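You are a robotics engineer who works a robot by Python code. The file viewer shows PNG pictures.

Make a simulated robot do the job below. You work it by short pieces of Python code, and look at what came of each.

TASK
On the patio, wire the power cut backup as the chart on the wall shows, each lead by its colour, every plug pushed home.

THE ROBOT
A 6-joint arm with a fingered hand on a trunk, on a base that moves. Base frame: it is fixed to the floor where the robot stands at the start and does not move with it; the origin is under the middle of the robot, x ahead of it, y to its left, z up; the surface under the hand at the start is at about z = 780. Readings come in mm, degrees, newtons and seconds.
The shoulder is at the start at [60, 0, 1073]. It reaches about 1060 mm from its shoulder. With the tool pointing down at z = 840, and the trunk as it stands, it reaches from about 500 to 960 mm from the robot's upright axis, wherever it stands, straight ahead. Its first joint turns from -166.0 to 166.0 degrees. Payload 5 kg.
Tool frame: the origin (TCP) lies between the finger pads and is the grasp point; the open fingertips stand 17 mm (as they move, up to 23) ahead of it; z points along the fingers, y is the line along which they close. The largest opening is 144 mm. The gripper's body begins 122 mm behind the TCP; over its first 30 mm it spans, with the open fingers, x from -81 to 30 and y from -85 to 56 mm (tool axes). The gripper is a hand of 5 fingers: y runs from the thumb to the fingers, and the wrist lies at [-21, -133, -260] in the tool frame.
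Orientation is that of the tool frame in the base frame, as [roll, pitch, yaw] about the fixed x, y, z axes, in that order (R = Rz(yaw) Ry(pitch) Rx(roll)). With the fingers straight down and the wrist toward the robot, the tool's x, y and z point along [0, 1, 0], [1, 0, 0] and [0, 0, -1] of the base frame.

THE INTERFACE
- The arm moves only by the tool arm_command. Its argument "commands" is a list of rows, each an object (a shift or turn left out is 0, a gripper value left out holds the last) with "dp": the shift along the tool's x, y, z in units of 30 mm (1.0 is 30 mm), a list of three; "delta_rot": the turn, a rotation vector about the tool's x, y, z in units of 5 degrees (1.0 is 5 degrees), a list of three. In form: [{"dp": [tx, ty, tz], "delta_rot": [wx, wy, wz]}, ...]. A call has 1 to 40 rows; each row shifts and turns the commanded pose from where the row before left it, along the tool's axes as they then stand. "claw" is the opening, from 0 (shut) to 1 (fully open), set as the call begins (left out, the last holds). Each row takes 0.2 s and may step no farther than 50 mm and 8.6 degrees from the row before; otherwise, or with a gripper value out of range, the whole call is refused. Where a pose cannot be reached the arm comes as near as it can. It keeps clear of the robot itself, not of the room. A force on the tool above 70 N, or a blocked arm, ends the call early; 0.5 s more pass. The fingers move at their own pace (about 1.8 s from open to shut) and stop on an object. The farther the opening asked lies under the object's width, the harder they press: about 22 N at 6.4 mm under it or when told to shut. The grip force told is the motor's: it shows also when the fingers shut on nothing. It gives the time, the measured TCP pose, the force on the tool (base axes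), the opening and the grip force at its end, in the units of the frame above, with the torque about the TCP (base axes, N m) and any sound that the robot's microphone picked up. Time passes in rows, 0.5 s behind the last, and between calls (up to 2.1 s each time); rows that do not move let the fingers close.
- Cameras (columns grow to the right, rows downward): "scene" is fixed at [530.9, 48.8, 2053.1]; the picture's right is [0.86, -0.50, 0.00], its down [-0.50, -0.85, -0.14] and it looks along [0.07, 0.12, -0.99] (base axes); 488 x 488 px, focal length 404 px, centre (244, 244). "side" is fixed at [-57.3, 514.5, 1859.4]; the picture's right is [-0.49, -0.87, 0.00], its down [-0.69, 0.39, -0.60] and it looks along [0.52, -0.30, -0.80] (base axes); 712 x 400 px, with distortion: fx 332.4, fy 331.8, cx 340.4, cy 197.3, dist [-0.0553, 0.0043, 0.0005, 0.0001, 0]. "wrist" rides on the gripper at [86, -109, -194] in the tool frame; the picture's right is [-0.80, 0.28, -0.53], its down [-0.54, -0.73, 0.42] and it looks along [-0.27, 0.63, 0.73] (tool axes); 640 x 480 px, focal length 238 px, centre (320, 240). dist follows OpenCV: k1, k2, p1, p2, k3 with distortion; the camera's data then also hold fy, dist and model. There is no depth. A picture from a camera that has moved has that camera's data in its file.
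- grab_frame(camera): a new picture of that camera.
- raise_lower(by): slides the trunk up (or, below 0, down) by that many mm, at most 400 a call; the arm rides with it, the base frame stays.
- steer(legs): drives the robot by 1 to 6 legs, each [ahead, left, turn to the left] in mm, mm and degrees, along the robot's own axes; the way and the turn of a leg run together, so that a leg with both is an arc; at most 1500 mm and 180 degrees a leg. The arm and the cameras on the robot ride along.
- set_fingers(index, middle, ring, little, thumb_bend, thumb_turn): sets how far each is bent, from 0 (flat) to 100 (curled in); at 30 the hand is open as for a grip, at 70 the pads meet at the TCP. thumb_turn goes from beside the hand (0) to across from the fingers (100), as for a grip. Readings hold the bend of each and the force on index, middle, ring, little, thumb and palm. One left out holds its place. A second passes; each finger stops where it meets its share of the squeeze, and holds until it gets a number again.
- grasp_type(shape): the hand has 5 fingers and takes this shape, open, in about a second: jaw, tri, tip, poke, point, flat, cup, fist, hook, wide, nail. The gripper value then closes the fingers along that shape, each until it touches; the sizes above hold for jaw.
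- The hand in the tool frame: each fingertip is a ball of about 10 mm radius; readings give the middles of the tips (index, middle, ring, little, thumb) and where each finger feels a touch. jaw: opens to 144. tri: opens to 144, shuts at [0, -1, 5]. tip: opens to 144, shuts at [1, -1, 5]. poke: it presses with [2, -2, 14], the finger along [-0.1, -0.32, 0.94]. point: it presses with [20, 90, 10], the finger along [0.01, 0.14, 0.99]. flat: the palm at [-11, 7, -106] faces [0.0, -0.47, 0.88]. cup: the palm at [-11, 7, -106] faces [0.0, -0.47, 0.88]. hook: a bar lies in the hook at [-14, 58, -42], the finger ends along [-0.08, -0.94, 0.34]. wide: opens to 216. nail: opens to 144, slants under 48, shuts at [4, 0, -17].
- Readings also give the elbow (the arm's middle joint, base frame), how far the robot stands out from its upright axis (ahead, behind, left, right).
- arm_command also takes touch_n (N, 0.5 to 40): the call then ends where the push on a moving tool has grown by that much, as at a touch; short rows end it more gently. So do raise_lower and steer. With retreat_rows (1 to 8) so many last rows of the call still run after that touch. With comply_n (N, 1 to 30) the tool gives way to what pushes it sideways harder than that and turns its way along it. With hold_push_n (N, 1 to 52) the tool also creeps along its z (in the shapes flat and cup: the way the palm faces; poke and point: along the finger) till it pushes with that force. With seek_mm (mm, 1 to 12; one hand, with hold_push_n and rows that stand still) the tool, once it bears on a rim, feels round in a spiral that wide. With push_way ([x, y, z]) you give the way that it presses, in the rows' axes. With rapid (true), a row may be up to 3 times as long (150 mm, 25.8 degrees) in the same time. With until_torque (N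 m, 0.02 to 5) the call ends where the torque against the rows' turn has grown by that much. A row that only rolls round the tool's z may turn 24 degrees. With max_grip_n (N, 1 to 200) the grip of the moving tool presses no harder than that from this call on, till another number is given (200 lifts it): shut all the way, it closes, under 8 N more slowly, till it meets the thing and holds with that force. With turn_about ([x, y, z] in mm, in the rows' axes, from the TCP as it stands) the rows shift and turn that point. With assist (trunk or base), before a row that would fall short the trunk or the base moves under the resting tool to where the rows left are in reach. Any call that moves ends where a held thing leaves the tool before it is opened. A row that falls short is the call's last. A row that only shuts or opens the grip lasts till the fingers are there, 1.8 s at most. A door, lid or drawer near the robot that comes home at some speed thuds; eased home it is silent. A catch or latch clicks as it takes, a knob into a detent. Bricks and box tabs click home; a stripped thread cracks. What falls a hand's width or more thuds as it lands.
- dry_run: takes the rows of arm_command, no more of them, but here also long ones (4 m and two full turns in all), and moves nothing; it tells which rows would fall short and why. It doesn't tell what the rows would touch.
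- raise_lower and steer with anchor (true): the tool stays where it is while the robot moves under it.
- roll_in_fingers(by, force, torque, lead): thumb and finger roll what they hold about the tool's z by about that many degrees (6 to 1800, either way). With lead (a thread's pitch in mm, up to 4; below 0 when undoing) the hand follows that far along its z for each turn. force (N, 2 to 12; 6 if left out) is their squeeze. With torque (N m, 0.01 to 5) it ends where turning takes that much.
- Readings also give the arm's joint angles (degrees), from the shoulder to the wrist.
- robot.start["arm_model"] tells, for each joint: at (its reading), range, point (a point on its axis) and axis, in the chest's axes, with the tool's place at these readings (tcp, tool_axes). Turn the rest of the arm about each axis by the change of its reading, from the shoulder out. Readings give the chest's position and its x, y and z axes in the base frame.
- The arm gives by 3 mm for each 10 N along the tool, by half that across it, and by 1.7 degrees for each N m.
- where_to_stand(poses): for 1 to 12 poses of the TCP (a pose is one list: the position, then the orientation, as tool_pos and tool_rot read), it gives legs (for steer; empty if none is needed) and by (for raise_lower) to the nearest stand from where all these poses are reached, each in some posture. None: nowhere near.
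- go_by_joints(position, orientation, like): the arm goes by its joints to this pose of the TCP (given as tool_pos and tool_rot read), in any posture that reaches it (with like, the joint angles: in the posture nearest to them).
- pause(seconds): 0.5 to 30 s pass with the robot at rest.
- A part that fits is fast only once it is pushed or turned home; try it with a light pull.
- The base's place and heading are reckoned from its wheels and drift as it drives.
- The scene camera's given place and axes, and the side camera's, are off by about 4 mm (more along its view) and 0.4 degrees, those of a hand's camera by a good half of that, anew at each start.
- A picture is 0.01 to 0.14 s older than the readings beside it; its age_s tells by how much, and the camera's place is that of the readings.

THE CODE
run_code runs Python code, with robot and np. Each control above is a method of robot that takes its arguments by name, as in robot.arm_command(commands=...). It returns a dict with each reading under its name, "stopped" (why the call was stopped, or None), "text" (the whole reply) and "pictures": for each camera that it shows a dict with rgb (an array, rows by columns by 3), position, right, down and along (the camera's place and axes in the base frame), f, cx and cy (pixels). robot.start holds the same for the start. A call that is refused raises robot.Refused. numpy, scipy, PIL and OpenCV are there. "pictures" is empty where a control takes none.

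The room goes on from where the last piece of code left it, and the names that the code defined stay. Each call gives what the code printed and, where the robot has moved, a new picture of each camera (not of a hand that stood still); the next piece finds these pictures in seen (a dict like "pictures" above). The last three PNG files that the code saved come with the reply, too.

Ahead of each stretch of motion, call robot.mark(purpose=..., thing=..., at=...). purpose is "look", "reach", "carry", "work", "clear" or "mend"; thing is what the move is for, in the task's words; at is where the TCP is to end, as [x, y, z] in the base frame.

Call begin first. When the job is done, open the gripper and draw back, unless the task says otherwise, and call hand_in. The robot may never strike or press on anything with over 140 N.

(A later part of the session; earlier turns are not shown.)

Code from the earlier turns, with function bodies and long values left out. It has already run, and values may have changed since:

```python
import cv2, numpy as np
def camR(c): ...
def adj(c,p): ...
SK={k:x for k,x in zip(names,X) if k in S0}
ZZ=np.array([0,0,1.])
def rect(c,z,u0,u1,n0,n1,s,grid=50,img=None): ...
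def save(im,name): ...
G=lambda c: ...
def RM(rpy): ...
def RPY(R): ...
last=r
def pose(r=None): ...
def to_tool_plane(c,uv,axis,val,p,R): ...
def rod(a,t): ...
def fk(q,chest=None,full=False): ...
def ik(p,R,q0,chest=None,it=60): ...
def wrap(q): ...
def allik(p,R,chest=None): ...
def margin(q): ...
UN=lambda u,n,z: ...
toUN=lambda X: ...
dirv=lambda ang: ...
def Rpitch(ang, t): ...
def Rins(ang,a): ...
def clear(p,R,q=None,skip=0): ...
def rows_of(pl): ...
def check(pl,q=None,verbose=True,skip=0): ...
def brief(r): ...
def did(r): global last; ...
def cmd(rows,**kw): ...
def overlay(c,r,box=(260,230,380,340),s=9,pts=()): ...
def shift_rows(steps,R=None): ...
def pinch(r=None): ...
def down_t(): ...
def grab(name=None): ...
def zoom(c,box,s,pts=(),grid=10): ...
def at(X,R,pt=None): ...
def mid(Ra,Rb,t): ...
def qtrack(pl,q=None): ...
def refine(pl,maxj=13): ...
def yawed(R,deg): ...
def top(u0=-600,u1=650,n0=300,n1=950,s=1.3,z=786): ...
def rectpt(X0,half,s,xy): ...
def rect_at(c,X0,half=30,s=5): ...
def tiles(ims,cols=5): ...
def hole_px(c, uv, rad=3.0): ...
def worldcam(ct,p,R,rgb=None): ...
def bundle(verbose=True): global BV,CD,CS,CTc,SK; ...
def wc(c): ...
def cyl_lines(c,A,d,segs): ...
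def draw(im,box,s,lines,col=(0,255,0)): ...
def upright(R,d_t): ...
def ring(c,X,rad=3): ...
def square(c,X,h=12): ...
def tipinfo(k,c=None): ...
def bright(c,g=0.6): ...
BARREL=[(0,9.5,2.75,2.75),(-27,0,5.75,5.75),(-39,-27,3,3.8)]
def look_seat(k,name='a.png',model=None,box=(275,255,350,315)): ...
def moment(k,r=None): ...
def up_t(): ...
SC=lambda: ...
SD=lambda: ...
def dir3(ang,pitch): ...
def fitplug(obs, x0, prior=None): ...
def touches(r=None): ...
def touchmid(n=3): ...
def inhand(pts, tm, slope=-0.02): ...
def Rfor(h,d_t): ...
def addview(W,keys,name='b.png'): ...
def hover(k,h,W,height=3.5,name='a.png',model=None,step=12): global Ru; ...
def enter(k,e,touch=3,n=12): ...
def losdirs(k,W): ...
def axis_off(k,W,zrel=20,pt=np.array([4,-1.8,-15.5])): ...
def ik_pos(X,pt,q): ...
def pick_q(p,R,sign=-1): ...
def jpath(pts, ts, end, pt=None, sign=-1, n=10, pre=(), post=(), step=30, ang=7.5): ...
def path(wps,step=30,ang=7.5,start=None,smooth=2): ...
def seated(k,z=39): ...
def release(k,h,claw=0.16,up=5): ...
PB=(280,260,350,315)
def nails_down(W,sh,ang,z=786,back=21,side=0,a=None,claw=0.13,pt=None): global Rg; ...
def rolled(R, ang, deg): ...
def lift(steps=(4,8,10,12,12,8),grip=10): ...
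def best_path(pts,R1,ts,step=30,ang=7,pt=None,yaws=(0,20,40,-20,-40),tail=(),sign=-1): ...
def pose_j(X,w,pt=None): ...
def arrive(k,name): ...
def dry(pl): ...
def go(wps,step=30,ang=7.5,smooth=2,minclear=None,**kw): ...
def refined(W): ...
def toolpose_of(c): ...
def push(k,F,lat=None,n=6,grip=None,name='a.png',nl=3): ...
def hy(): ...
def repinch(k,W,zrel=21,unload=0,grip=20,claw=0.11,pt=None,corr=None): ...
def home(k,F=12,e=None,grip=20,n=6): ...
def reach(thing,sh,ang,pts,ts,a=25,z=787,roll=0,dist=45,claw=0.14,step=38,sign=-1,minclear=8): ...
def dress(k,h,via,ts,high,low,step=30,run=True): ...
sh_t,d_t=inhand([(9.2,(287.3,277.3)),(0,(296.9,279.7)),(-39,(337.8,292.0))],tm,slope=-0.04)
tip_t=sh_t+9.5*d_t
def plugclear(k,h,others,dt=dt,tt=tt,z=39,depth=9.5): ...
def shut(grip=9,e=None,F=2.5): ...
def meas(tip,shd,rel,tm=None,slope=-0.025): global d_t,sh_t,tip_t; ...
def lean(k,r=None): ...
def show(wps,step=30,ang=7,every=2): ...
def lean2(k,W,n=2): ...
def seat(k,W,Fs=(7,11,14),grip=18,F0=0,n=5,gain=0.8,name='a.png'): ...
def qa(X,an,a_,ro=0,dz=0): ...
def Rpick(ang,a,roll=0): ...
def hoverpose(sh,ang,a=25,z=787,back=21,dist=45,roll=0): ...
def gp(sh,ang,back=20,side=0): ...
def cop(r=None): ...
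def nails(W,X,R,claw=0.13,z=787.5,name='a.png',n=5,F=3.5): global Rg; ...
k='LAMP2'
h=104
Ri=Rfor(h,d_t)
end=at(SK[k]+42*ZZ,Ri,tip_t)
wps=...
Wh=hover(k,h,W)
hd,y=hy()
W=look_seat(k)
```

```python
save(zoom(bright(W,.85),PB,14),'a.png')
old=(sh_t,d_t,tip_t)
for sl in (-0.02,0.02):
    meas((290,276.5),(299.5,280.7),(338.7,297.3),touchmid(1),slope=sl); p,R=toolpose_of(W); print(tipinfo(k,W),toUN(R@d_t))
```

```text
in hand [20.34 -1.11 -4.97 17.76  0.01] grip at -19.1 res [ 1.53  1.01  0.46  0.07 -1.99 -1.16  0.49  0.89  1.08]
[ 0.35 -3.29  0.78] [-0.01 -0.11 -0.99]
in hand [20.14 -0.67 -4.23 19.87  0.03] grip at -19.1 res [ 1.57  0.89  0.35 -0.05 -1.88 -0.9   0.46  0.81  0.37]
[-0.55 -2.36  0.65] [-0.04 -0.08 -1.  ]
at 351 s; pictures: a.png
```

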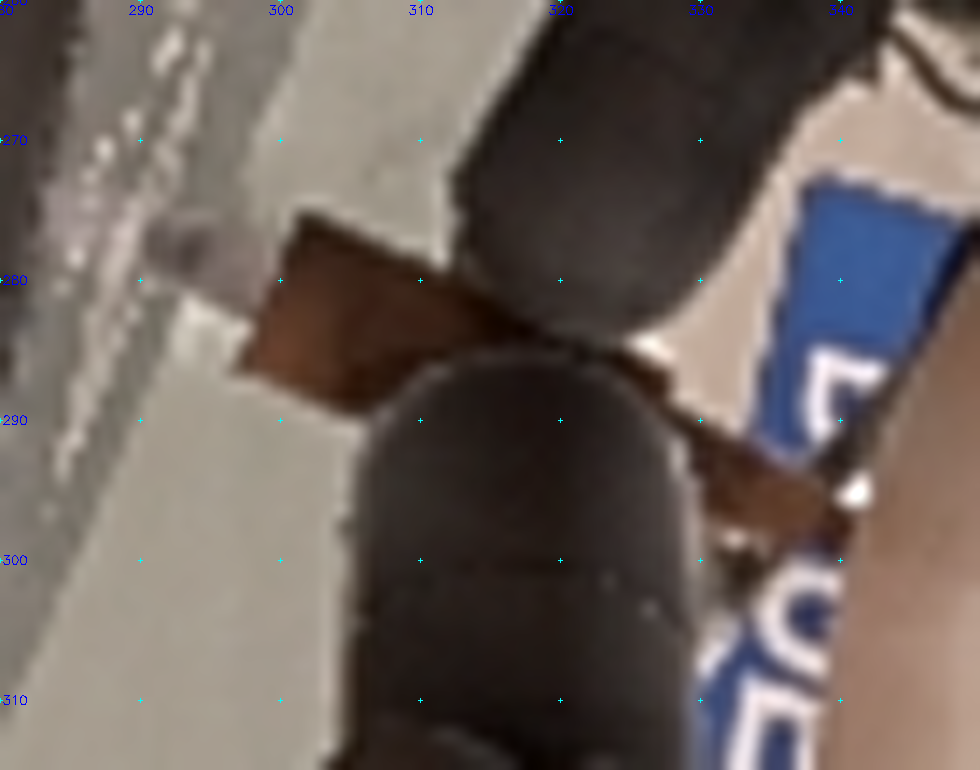

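```python
meas((290,276.5),(299.5,280.7),(338.7,297.3),touchmid(1),slope=-0.03)
e=3.8*hd-0.3*y
cmd(shift_rows([1.2*ZZ+0.15*e,0.3*ZZ+0.45*e,0.4*e]))
W=grab(); print(tipinfo(k,W)); box=(272,258,345,310); im=zoom(bright(W,.8),box,16); c=wc(W)
draw(im,box,16,cyl_lines(CTc,sh_t,d_t,BARREL)); draw(im,box,16,[ring(c,SK[k]),square(c,SK[k])],(255,0,255)); save(im,'a.png')
```

```text
in hand [20.39 -1.21 -5.16 17.27  0.  ] grip at -19.1 res [ 1.53  1.05  0.5   0.1  -2.03 -1.24  0.5   0.91  1.27]
t 352.0 unz [188.57 797.42 885.3 ] rot [176.4, 66.0, -147.7] F(unz) [ 0.32 -0.56  0.1 ] T [0.0, 0.01, 0.02] gap 4.3 grip 4.5 ff [4.4, 0.1, 0.0, 0.0, 4.1, 0.1] stop None ['touch: [[2.4, 4.6, -10.5], -, -, -, [2.8, -6.1, -11.6]]', "joints allow a turn about the tool's z of: [220.0, -110.0]"]
[ 1.11 -0.32  2.33]
at 352 s; pictures: scene, wrist, side, a.png
```

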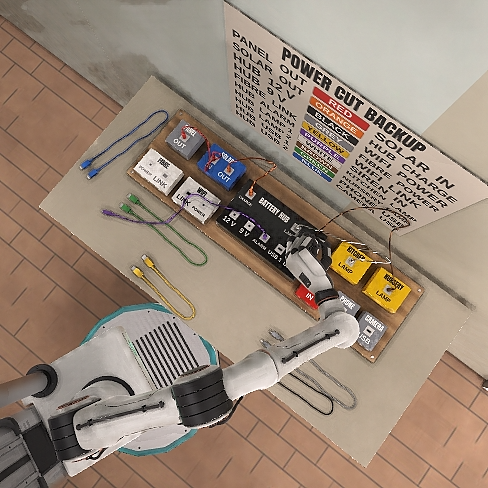

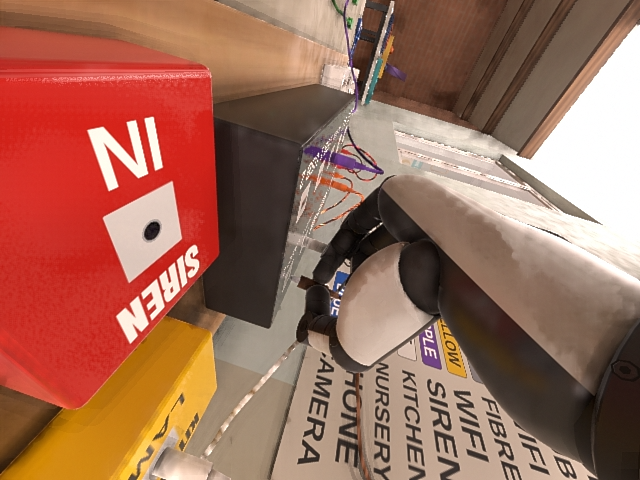

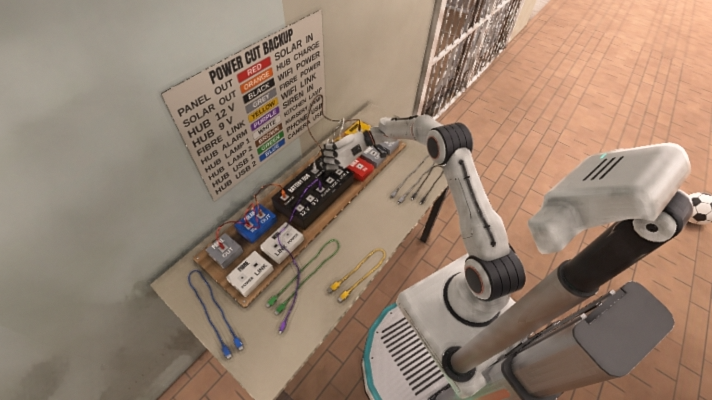

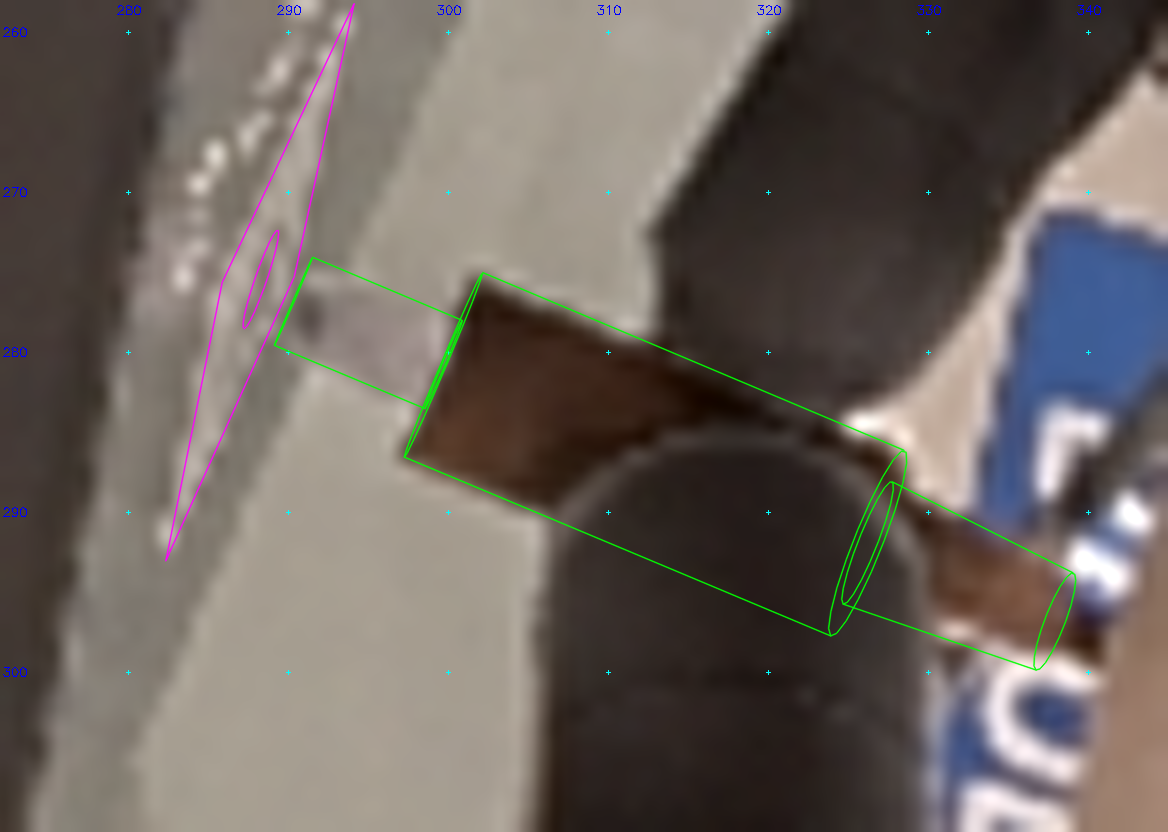

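```python
cmd(shift_rows([UN(-0.65,0.2,-0.3),UN(-0.65,0.2,-0.7)]+[-0.8*ZZ]*7),touch_n=3); W=look_seat(k); print(tipinfo(k,W),lean2(k,W,1))
```

```text
t 354.3 unz [185.54 798.74 879.6 ] rot [176.4, 66.0, -147.7] F(unz) [0.54 0.   2.2 ] T [-0.03, 0.03, -0.05] gap 3.5 grip 11.4 ff [8.5, 0.1, 0.0, 0.0, 8.5, 0.1] stop None ['touch: [[-0.1, 5.5, -9.0], -, -, -, [0.9, -6.0, -10.0]]', "joints allow a turn about the tool's z of: [220.0, -110.0]"]
[-1.81  0.15 -3.11] [-3.26  5.22 26.36]
at 354 s; pictures: scene, wrist, side, a.png
```

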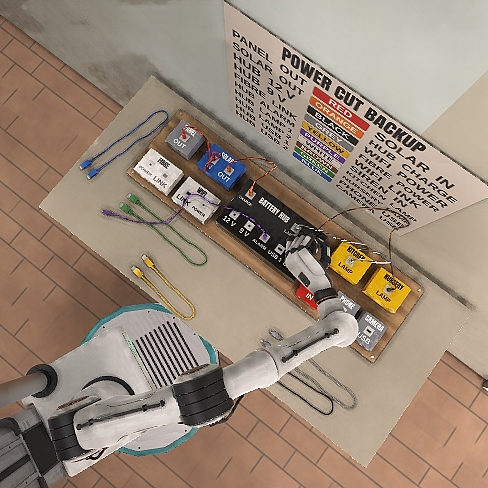

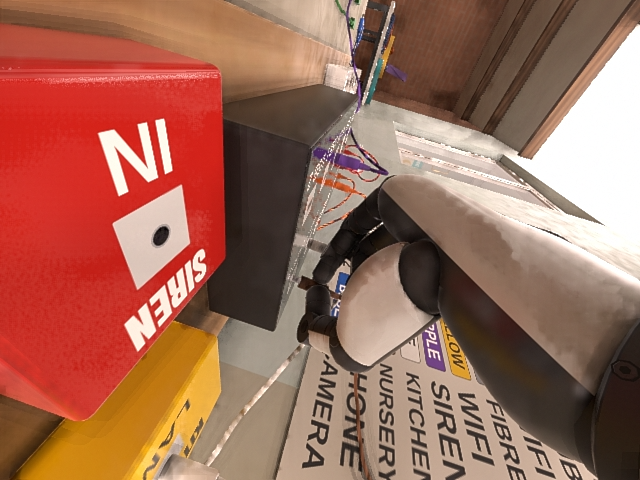

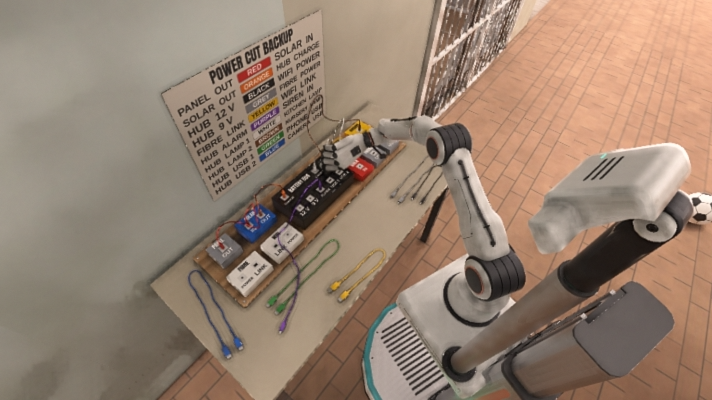

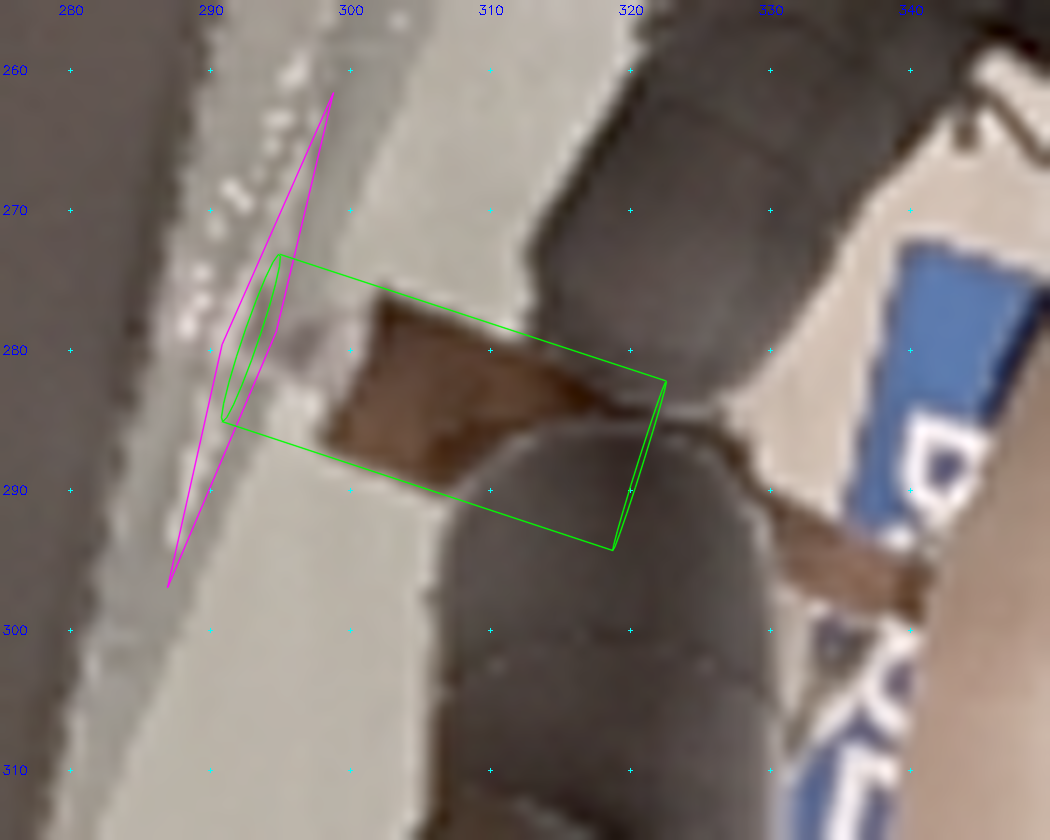

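```python
W=push(k,6,UN(2.3,-4.0,0),n=6,nl=4); print(lean2(k,W))
```

```text
t 355.7 unz [188.11 795.45 879.4 ] rot [176.4, 66.1, -147.8] F(unz) [-0.28  0.65  5.1 ] T [0.02, 0.03, 0.01] gap 2.6 grip 11.2 ff [9.3, 0.0, 0.1, 0.0, 8.8, 0.0] stop None ['mean force: [0.62, 0.42, 4.97]', 'touch: [[0.9, 4.5, -9.3], -, -, -, [1.2, -4.8, -10.4]]', "joints allow a turn about the tool's z of: [220.0, -110.0]"]
tip [ 0.79 -2.85 -3.84] F along h,y [0.7  0.12] mean [ 0.75 -0.02] 
[-0.67  1.88 25.42]
at 356 s; pictures: scene, wrist, side, a.png
```

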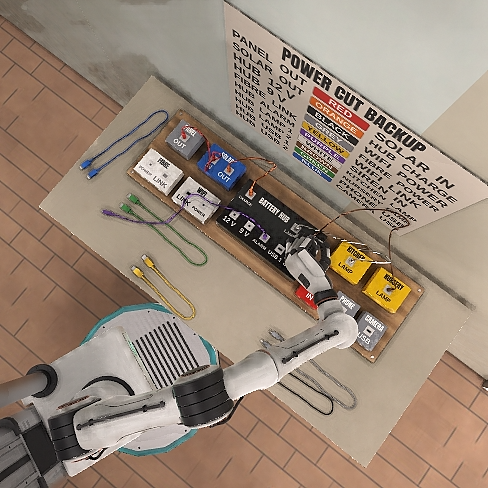

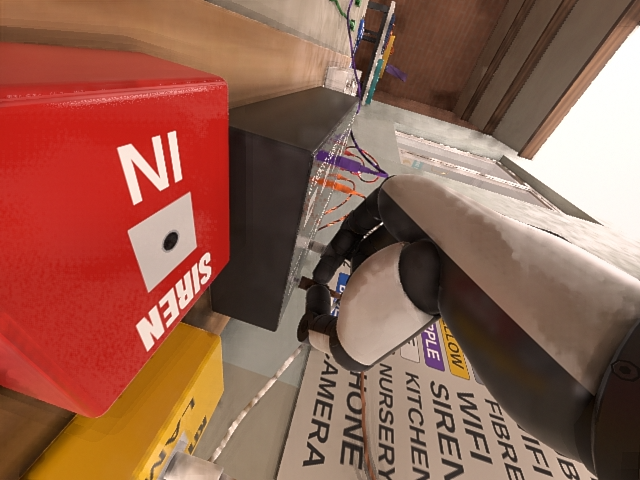

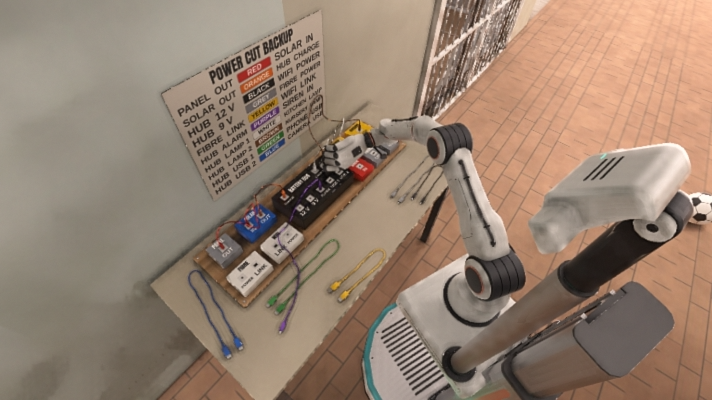

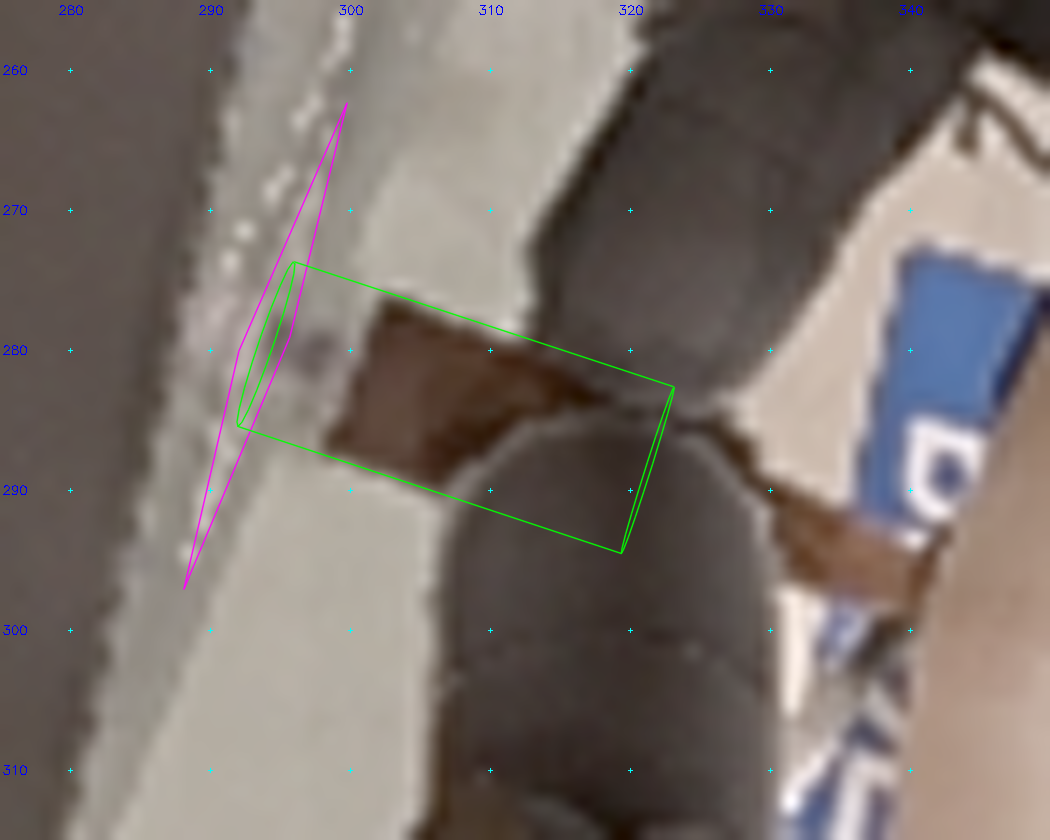

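```python
W=push(k,9,UN(0.1,-1.9,0),n=4,nl=2,grip=16); print(lean2(k,W)); W=seat(k,W,(14,),grip=20,F0=11,n=7,gain=0.7)
```

```text
t 356.7 unz [187.32 793.19 877.  ] rot [176.0, 66.1, -148.0] F(unz) [-2.02  0.05  5.5 ] T [-0.01, 0.07, -0.03] gap 2.5 grip 16.3 ff [15.2, 0.0, 0.1, 0.0, 12.7, 0.0] stop None ['mean force: [-0.13, 1.54, 6.16]', 'touch: [[4.1, 4.8, -9.1], -, -, -, [1.0, -5.4, -10.8]]', "joints allow a turn about the tool's z of: [220.0, -110.0]"]
tip [ 0.13 -4.86 -7.18] F along h,y [0.54 1.95] mean [0.79 1.33] 
[-1.11 -0.72 21.18]
lean [-1.11 -0.72 21.18] lat [ 1.01  0.44 -0.  ]
t 358.5 unz [188.43 793.28 869.4 ] rot [176.2, 66.1, -147.8] F(unz) [-1.87 -1.73  8.6 ] T [-0.04, 0.11, -0.03] gap 1.9 grip 19.9 ff [20.9, 0.1, 0.0, 0.0, 19.0, 0.0] stop None ['mean force: [-1.2, 0.8, 8.6]', 'touch: [[2.4, 5.2, -9.1], -, -, -, [-0.4, -6.4, -9.1]]', "joints allow a turn about the tool's z of: [220.0, -110.0]", 'heard: snap']
tip [  1.98  -4.93 -14.76] F along h,y [-1.23  2.23] mean [-0.51  1.35] SNAP
lean [ 0.83 -0.42 13.47] snap True
at 358 s; pictures: scene, wrist, side, a.png
```

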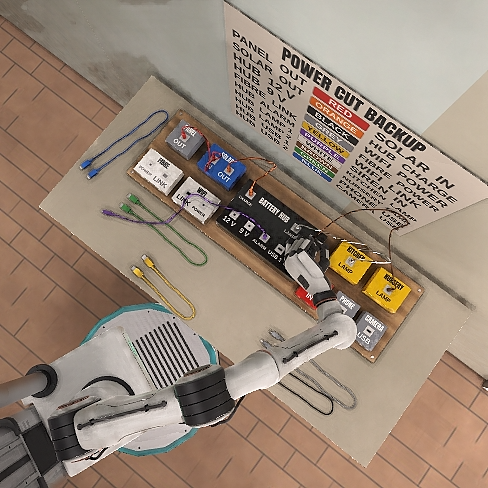

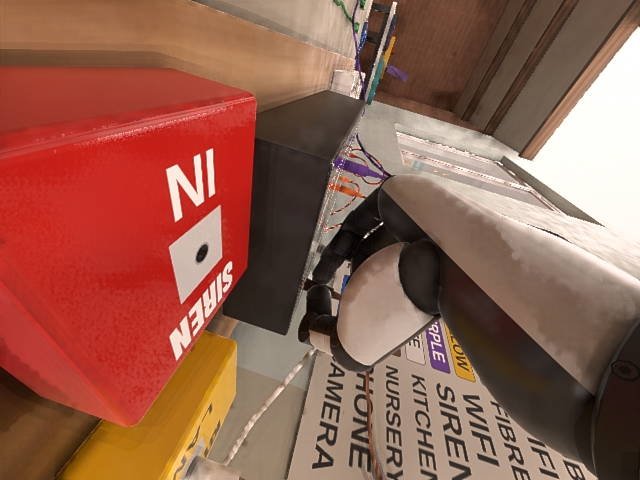

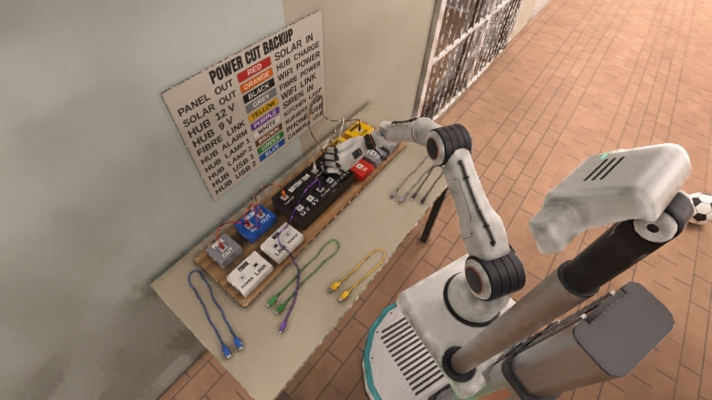

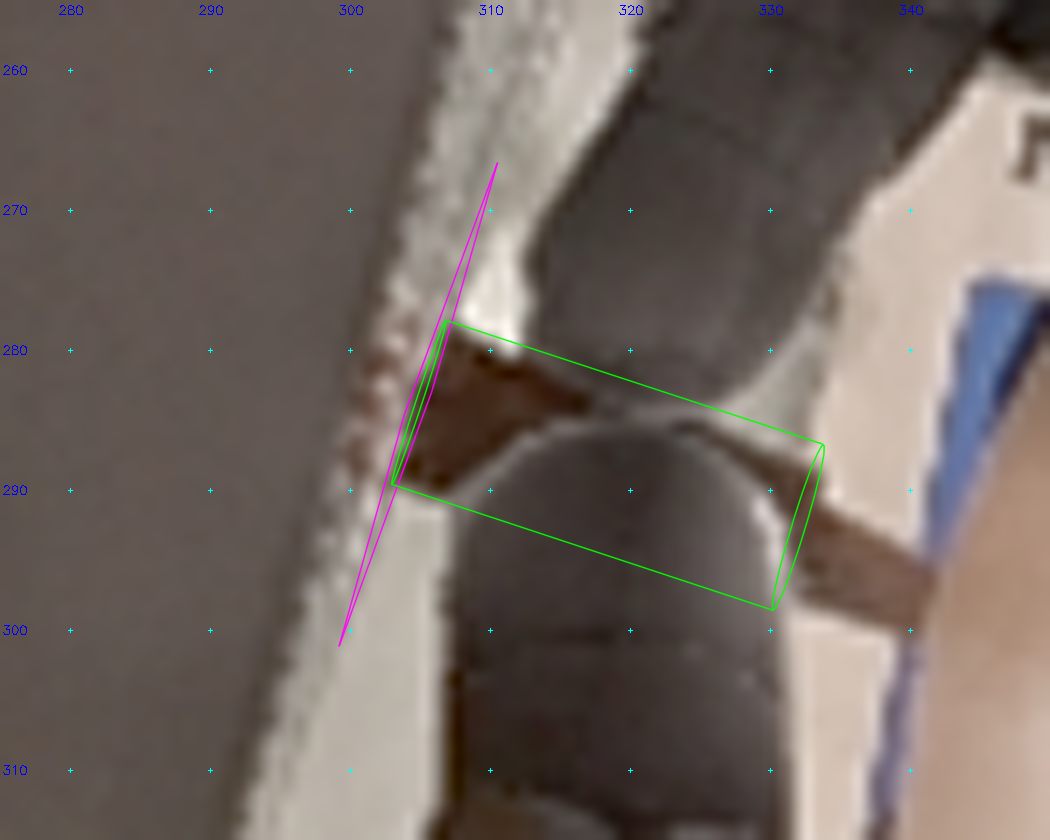

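```python
W=release(k,h+5,claw=0.14,up=8); save(top(),'b.png'); save(top(-440,-280,410,560,6),'c.png')
```

```text
t 361.0 unz [202.12 759.76 890.4 ] rot [176.3, 66.1, -147.8] F(unz) [-0.39  0.37 -0.4 ] T [-0.03, 0.04, 0.0] gap 21.0 grip 0.0 ff [0.0, 0.0, 0.1, 0.1, 0.0, 0.0] stop None ["joints allow a turn about the tool's z of: [220.0, -120.0]"]
at 361 s; pictures: scene, wrist, side, a.png, b.png, c.png
```

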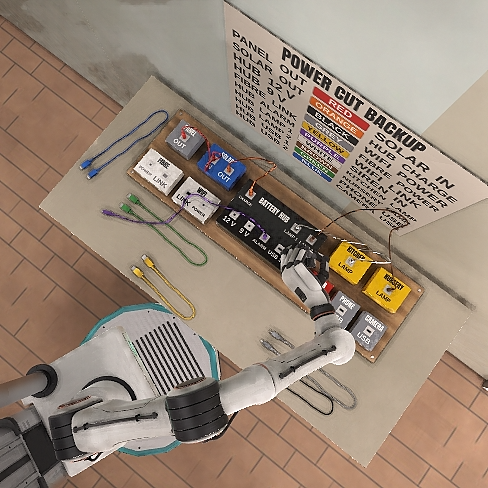

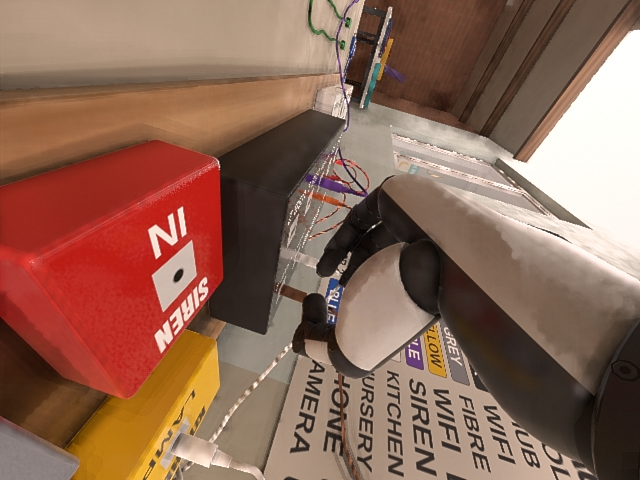

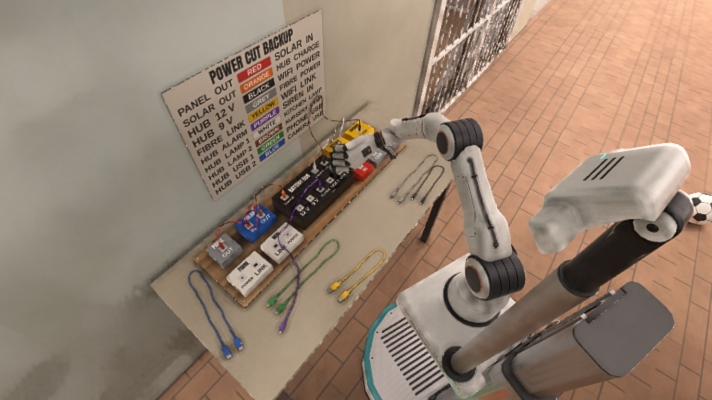

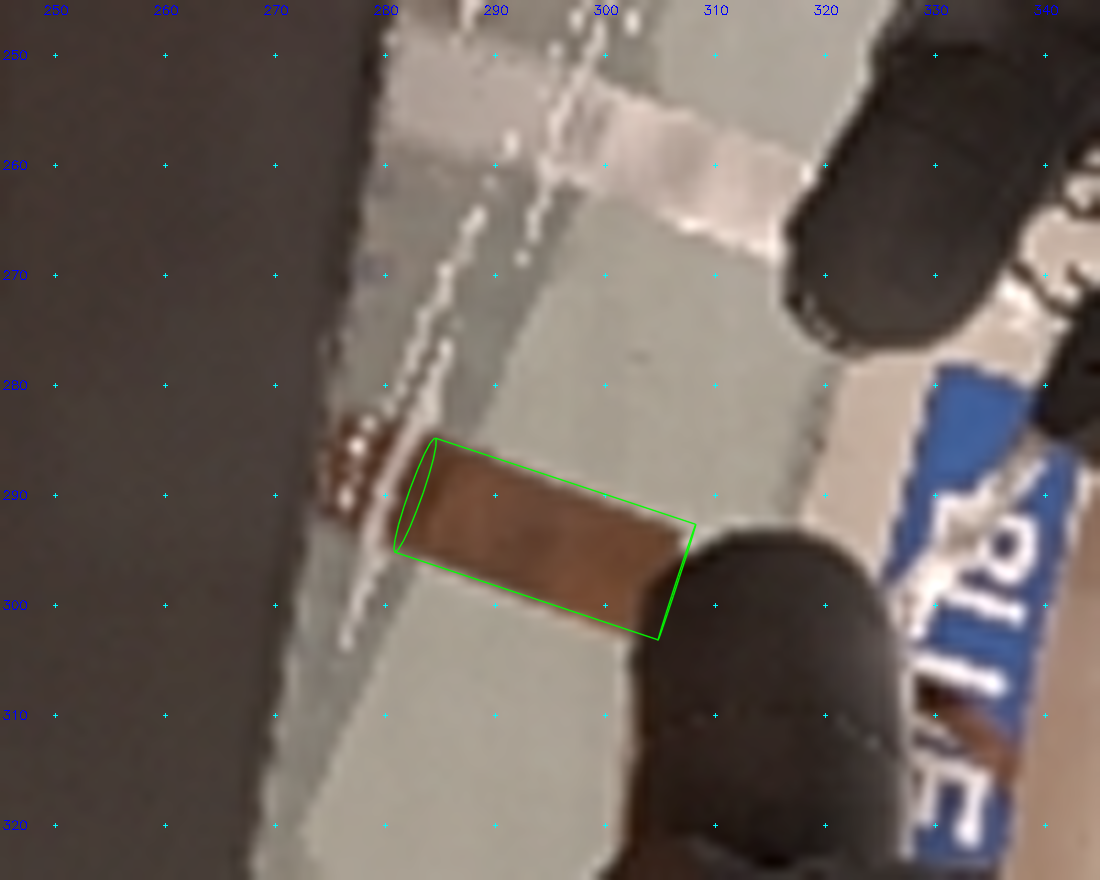

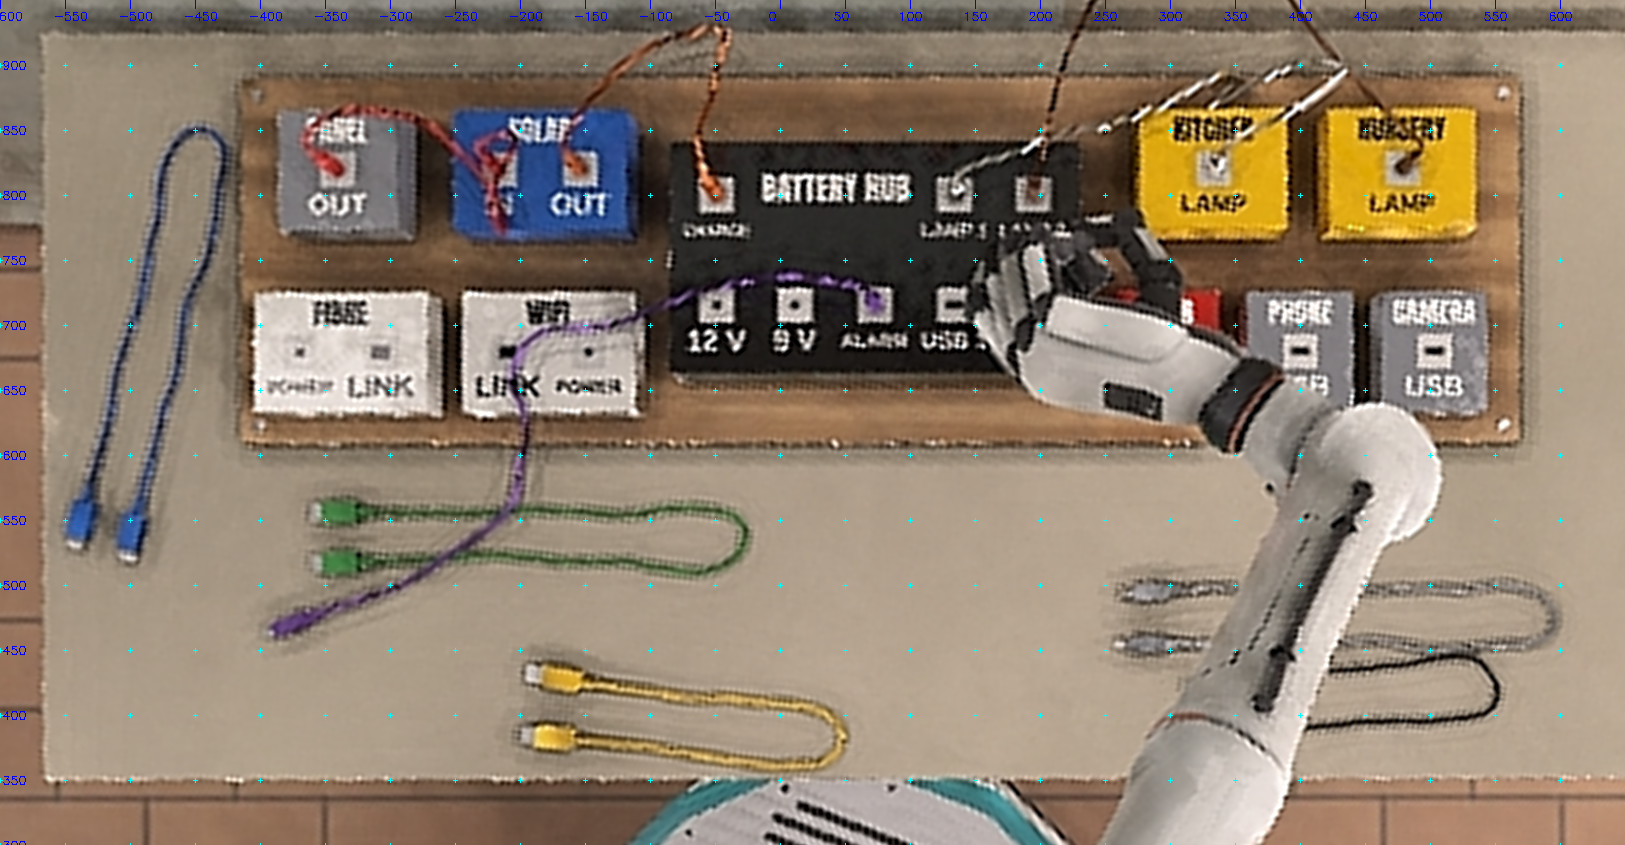

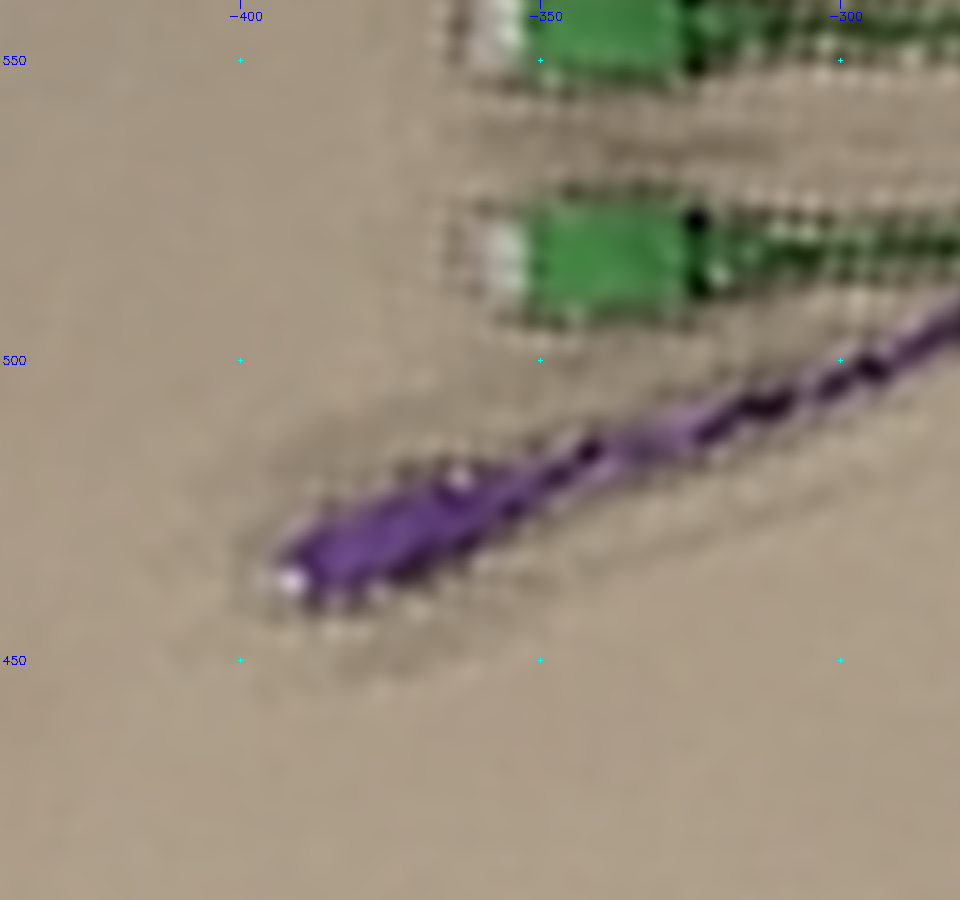

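```python
for h_ in (90,100,105):
    dt=np.array([np.cos(np.radians(22)),-0.02,np.sin(np.radians(22))]); print(h_,plugclear('SIREN',h_,['ALARM'],dt,np.array([1.5,-1,-10])+29*dt))
LEAD='purple'; sh=(-388,465); ang=201
W=reach('purple lead second plug',sh,ang,[UN(200,670,940),UN(0,570,985),UN(-290,480,925)],[0.1,0.4,0.82],a=20,roll=5)
```

```text
90 ([('ALARM', 153, 9)], ([24.0, 50.0, 95.0, -70.0, -88.0, -13.0], 52), (6.3, 9))
100 ([('ALARM', 158, 11)], ([25.0, 55.0, 84.0, -76.0, -97.0, -5.0], 63), (8.5, 1))
105 ([('ALARM', 160, 11)], ([25.0, 58.0, 78.0, -77.0, -103.0, -0.0], 60), (8.5, 1))
rows 23 ik True margin -3 jump 10 |j6|min 23 clear (25.5, 1) end [-60.  19. 135.  -4. -23.  40.]
Traceback (most recent call last):
  File "code161", line 4, in <module>
    W=reach('purple lead second plug',sh,ang,[UN(200,670,940),UN(0,570,985),UN(-290,480,925)],[0.1,0.4,0.82],a=20,roll=5)
  File "code72", line 9, in reach
    r=go(jpath(pts,ts,end,sign=sign),step=step,ang=8,claw=claw,minclear=minclear)
  File "code62", line 11, in go
    assert ok and jump<27,'bad path'
           ^^^^^^^^^^^^^^
AssertionError: bad path
at 361 s; pictures: none, as the robot has not moved
```

```python
W=reach('purple lead second plug',sh,ang,[UN(190,680,945),UN(-20,625,975),UN(-290,535,915)],[0.1,0.4,0.82],a=20,roll=5)
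```

```text
rows 22 ik True margin 6 jump 10 |j6|min 23 clear (25.5, 1) end [-60.  19. 135.  -4. -23.  40.]
t 366.2 unz [-366.73  449.8   824.3 ] rot [174.7, -19.8, 134.4] F(unz) [-0.11  0.26  0.3 ] T [-0.02, 0.02, 0.02] gap 21.0 grip 0.1 ff [0.0, 0.1, 0.1, 0.0, 0.1, 0.0] stop None ["joints allow a turn about the tool's z of: [0.0, -240.0]"]
at 366 s; pictures: scene, wrist, side, a.png
```

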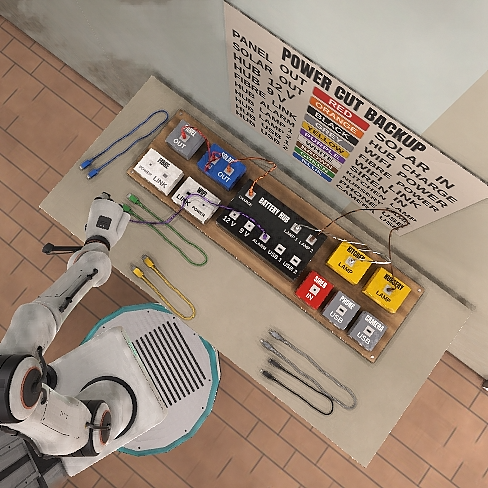

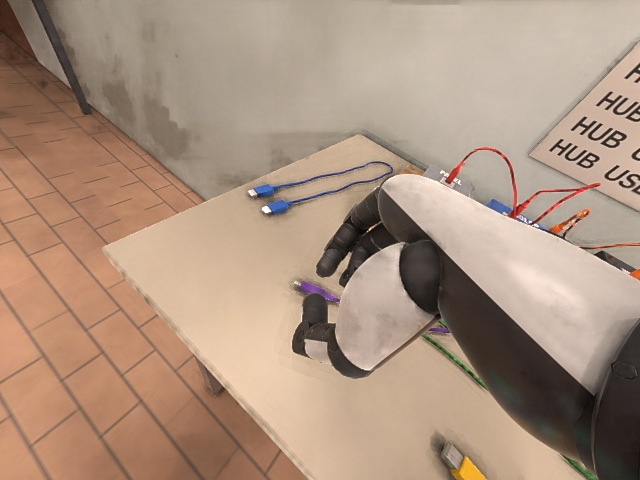

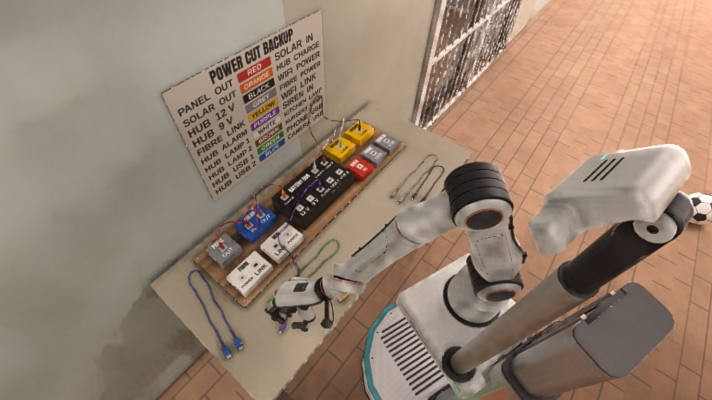

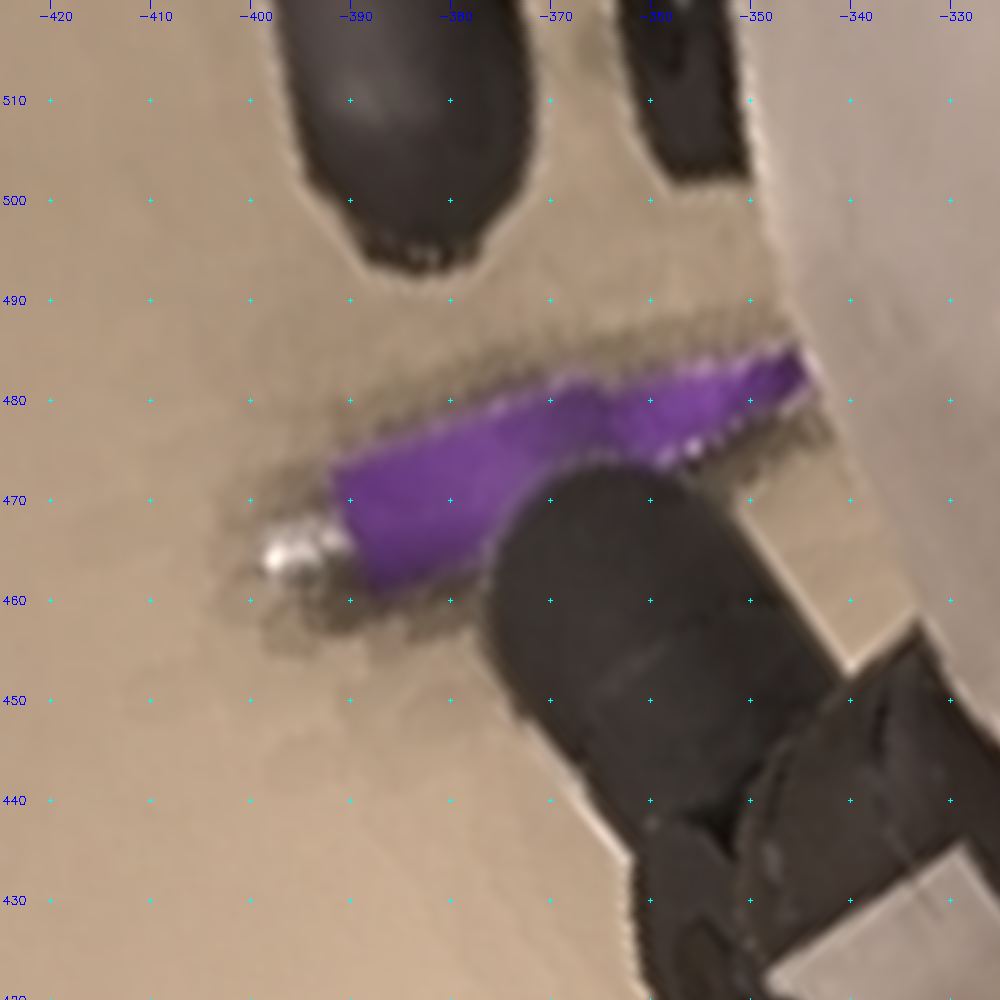

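```python
W=nails(W,gp((-389.8,467.4),200,20,0),Rpick(200,20,5),claw=0.13,z=788)
```

```text
rows 7 ik True margin 13 jump 2 |j6|min 22 clear (5.3, 1) end [-59.  28. 130.  -2. -27.  40.]
t 368.0 unz [-373.21  475.19  779.2 ] rot [174.5, -20.0, 133.9] F(unz) [-0.67 -0.6   0.2 ] T [0.0, 0.0, 0.04] gap 19.8 grip 0.0 ff [0.0, 0.0, 0.0, 0.1, 0.1, 0.0] stop None ["joints allow a turn about the tool's z of: [10.0, -240.0]"]
t 369.3 unz [-371.88  474.76  775.7 ] rot [174.5, -20.0, 133.9] F(unz) [ 0.28 -0.11  4.6 ] T [-0.07, 0.03, -0.03] gap 19.6 grip 0.0 ff [0.1, 0.0, 0.0, 0.0, 3.7, 0.0] stop None ['mean force: [-0.13, -0.46, 1.85]', 'touch: [-, -, -, -, [-2.8, -23.7, -8.4]]', "joints allow a turn about the tool's z of: [10.0, -240.0]"]
pin [-368.95  472.71  783.6 ] cop (array([ -6., -15.,  -4.]), array([-360.,  463.,  776.]))
at 369 s; pictures: scene, wrist, side, a.png
```

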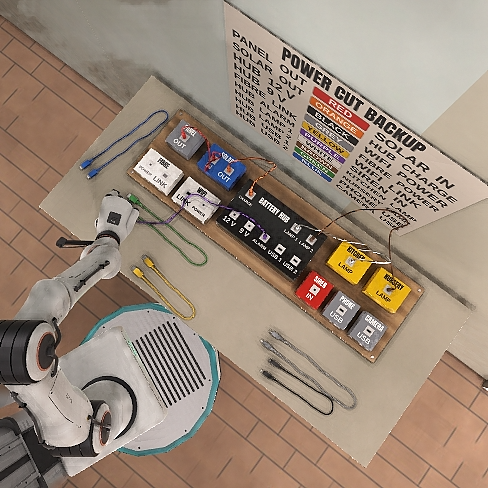

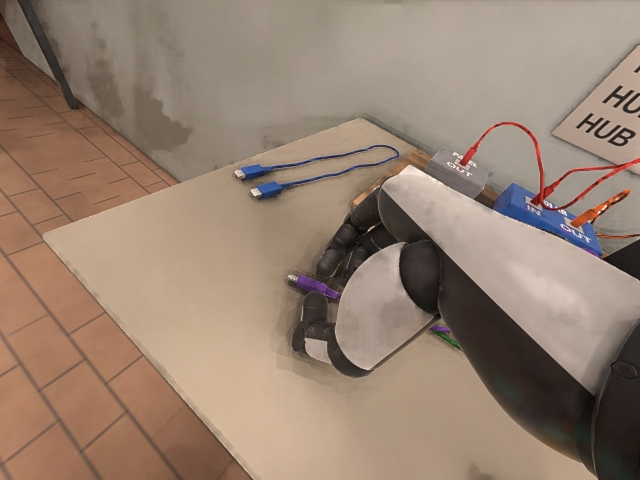

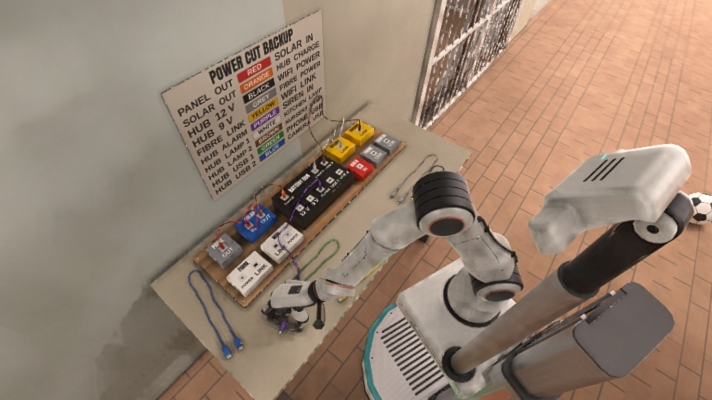

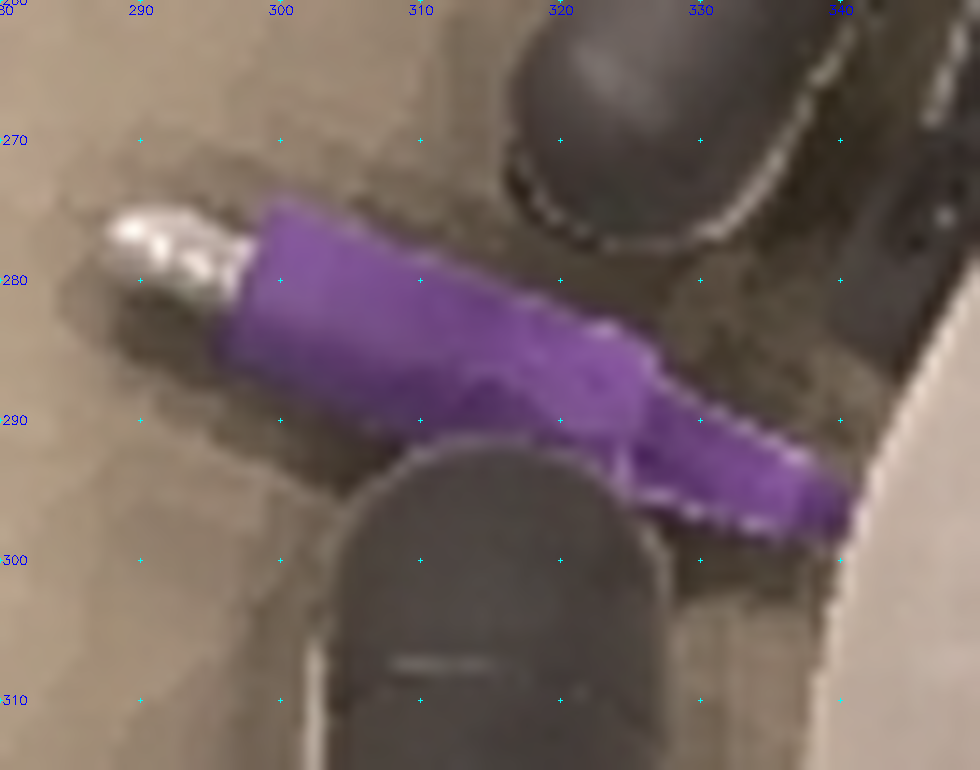

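```python
W=shut(9,F=3); t_=touches()
assert t_[0] and t_[4] and last['finger_gap']>1.5
k='SIREN'; robot.mark(purpose='carry',thing='purple plug to SIREN IN',at=(SK[k]+25*ZZ).round().tolist())
W=lift(grip=11)
```

```text
t 371.4 unz [-372.42  474.76  775.4 ] rot [174.4, -20.0, 133.9] F(unz) [0.43 0.8  2.1 ] T [-0.03, 0.01, 0.0] gap 4.7 grip 4.7 ff [4.6, 0.0, 0.0, 0.0, 4.3, 0.0] stop None ['mean force: [0.15, 0.39, 2.33]', 'touch: [[3.1, 4.5, -11.1], -, -, -, [1.2, -7.9, -12.2]]', "joints allow a turn about the tool's z of: [10.0, -240.0]"]
pin [-369.27  473.52  783.57]
t 373.0 unz [-372.18  476.17  826.9 ] rot [174.4, -20.0, 133.9] F(unz) [-0.11 -0.28 -0.2 ] T [0.01, -0.02, -0.01] gap 3.1 grip 5.2 ff [4.3, 0.0, 0.0, 0.0, 4.2, 0.0] stop None ['touch: [[3.2, 3.2, -11.0], -, -, -, [1.1, -6.4, -8.5]]', "joints allow a turn about the tool's z of: [0.0, -240.0]"]
at 373 s; pictures: scene, wrist, side, b.png, a.png
```

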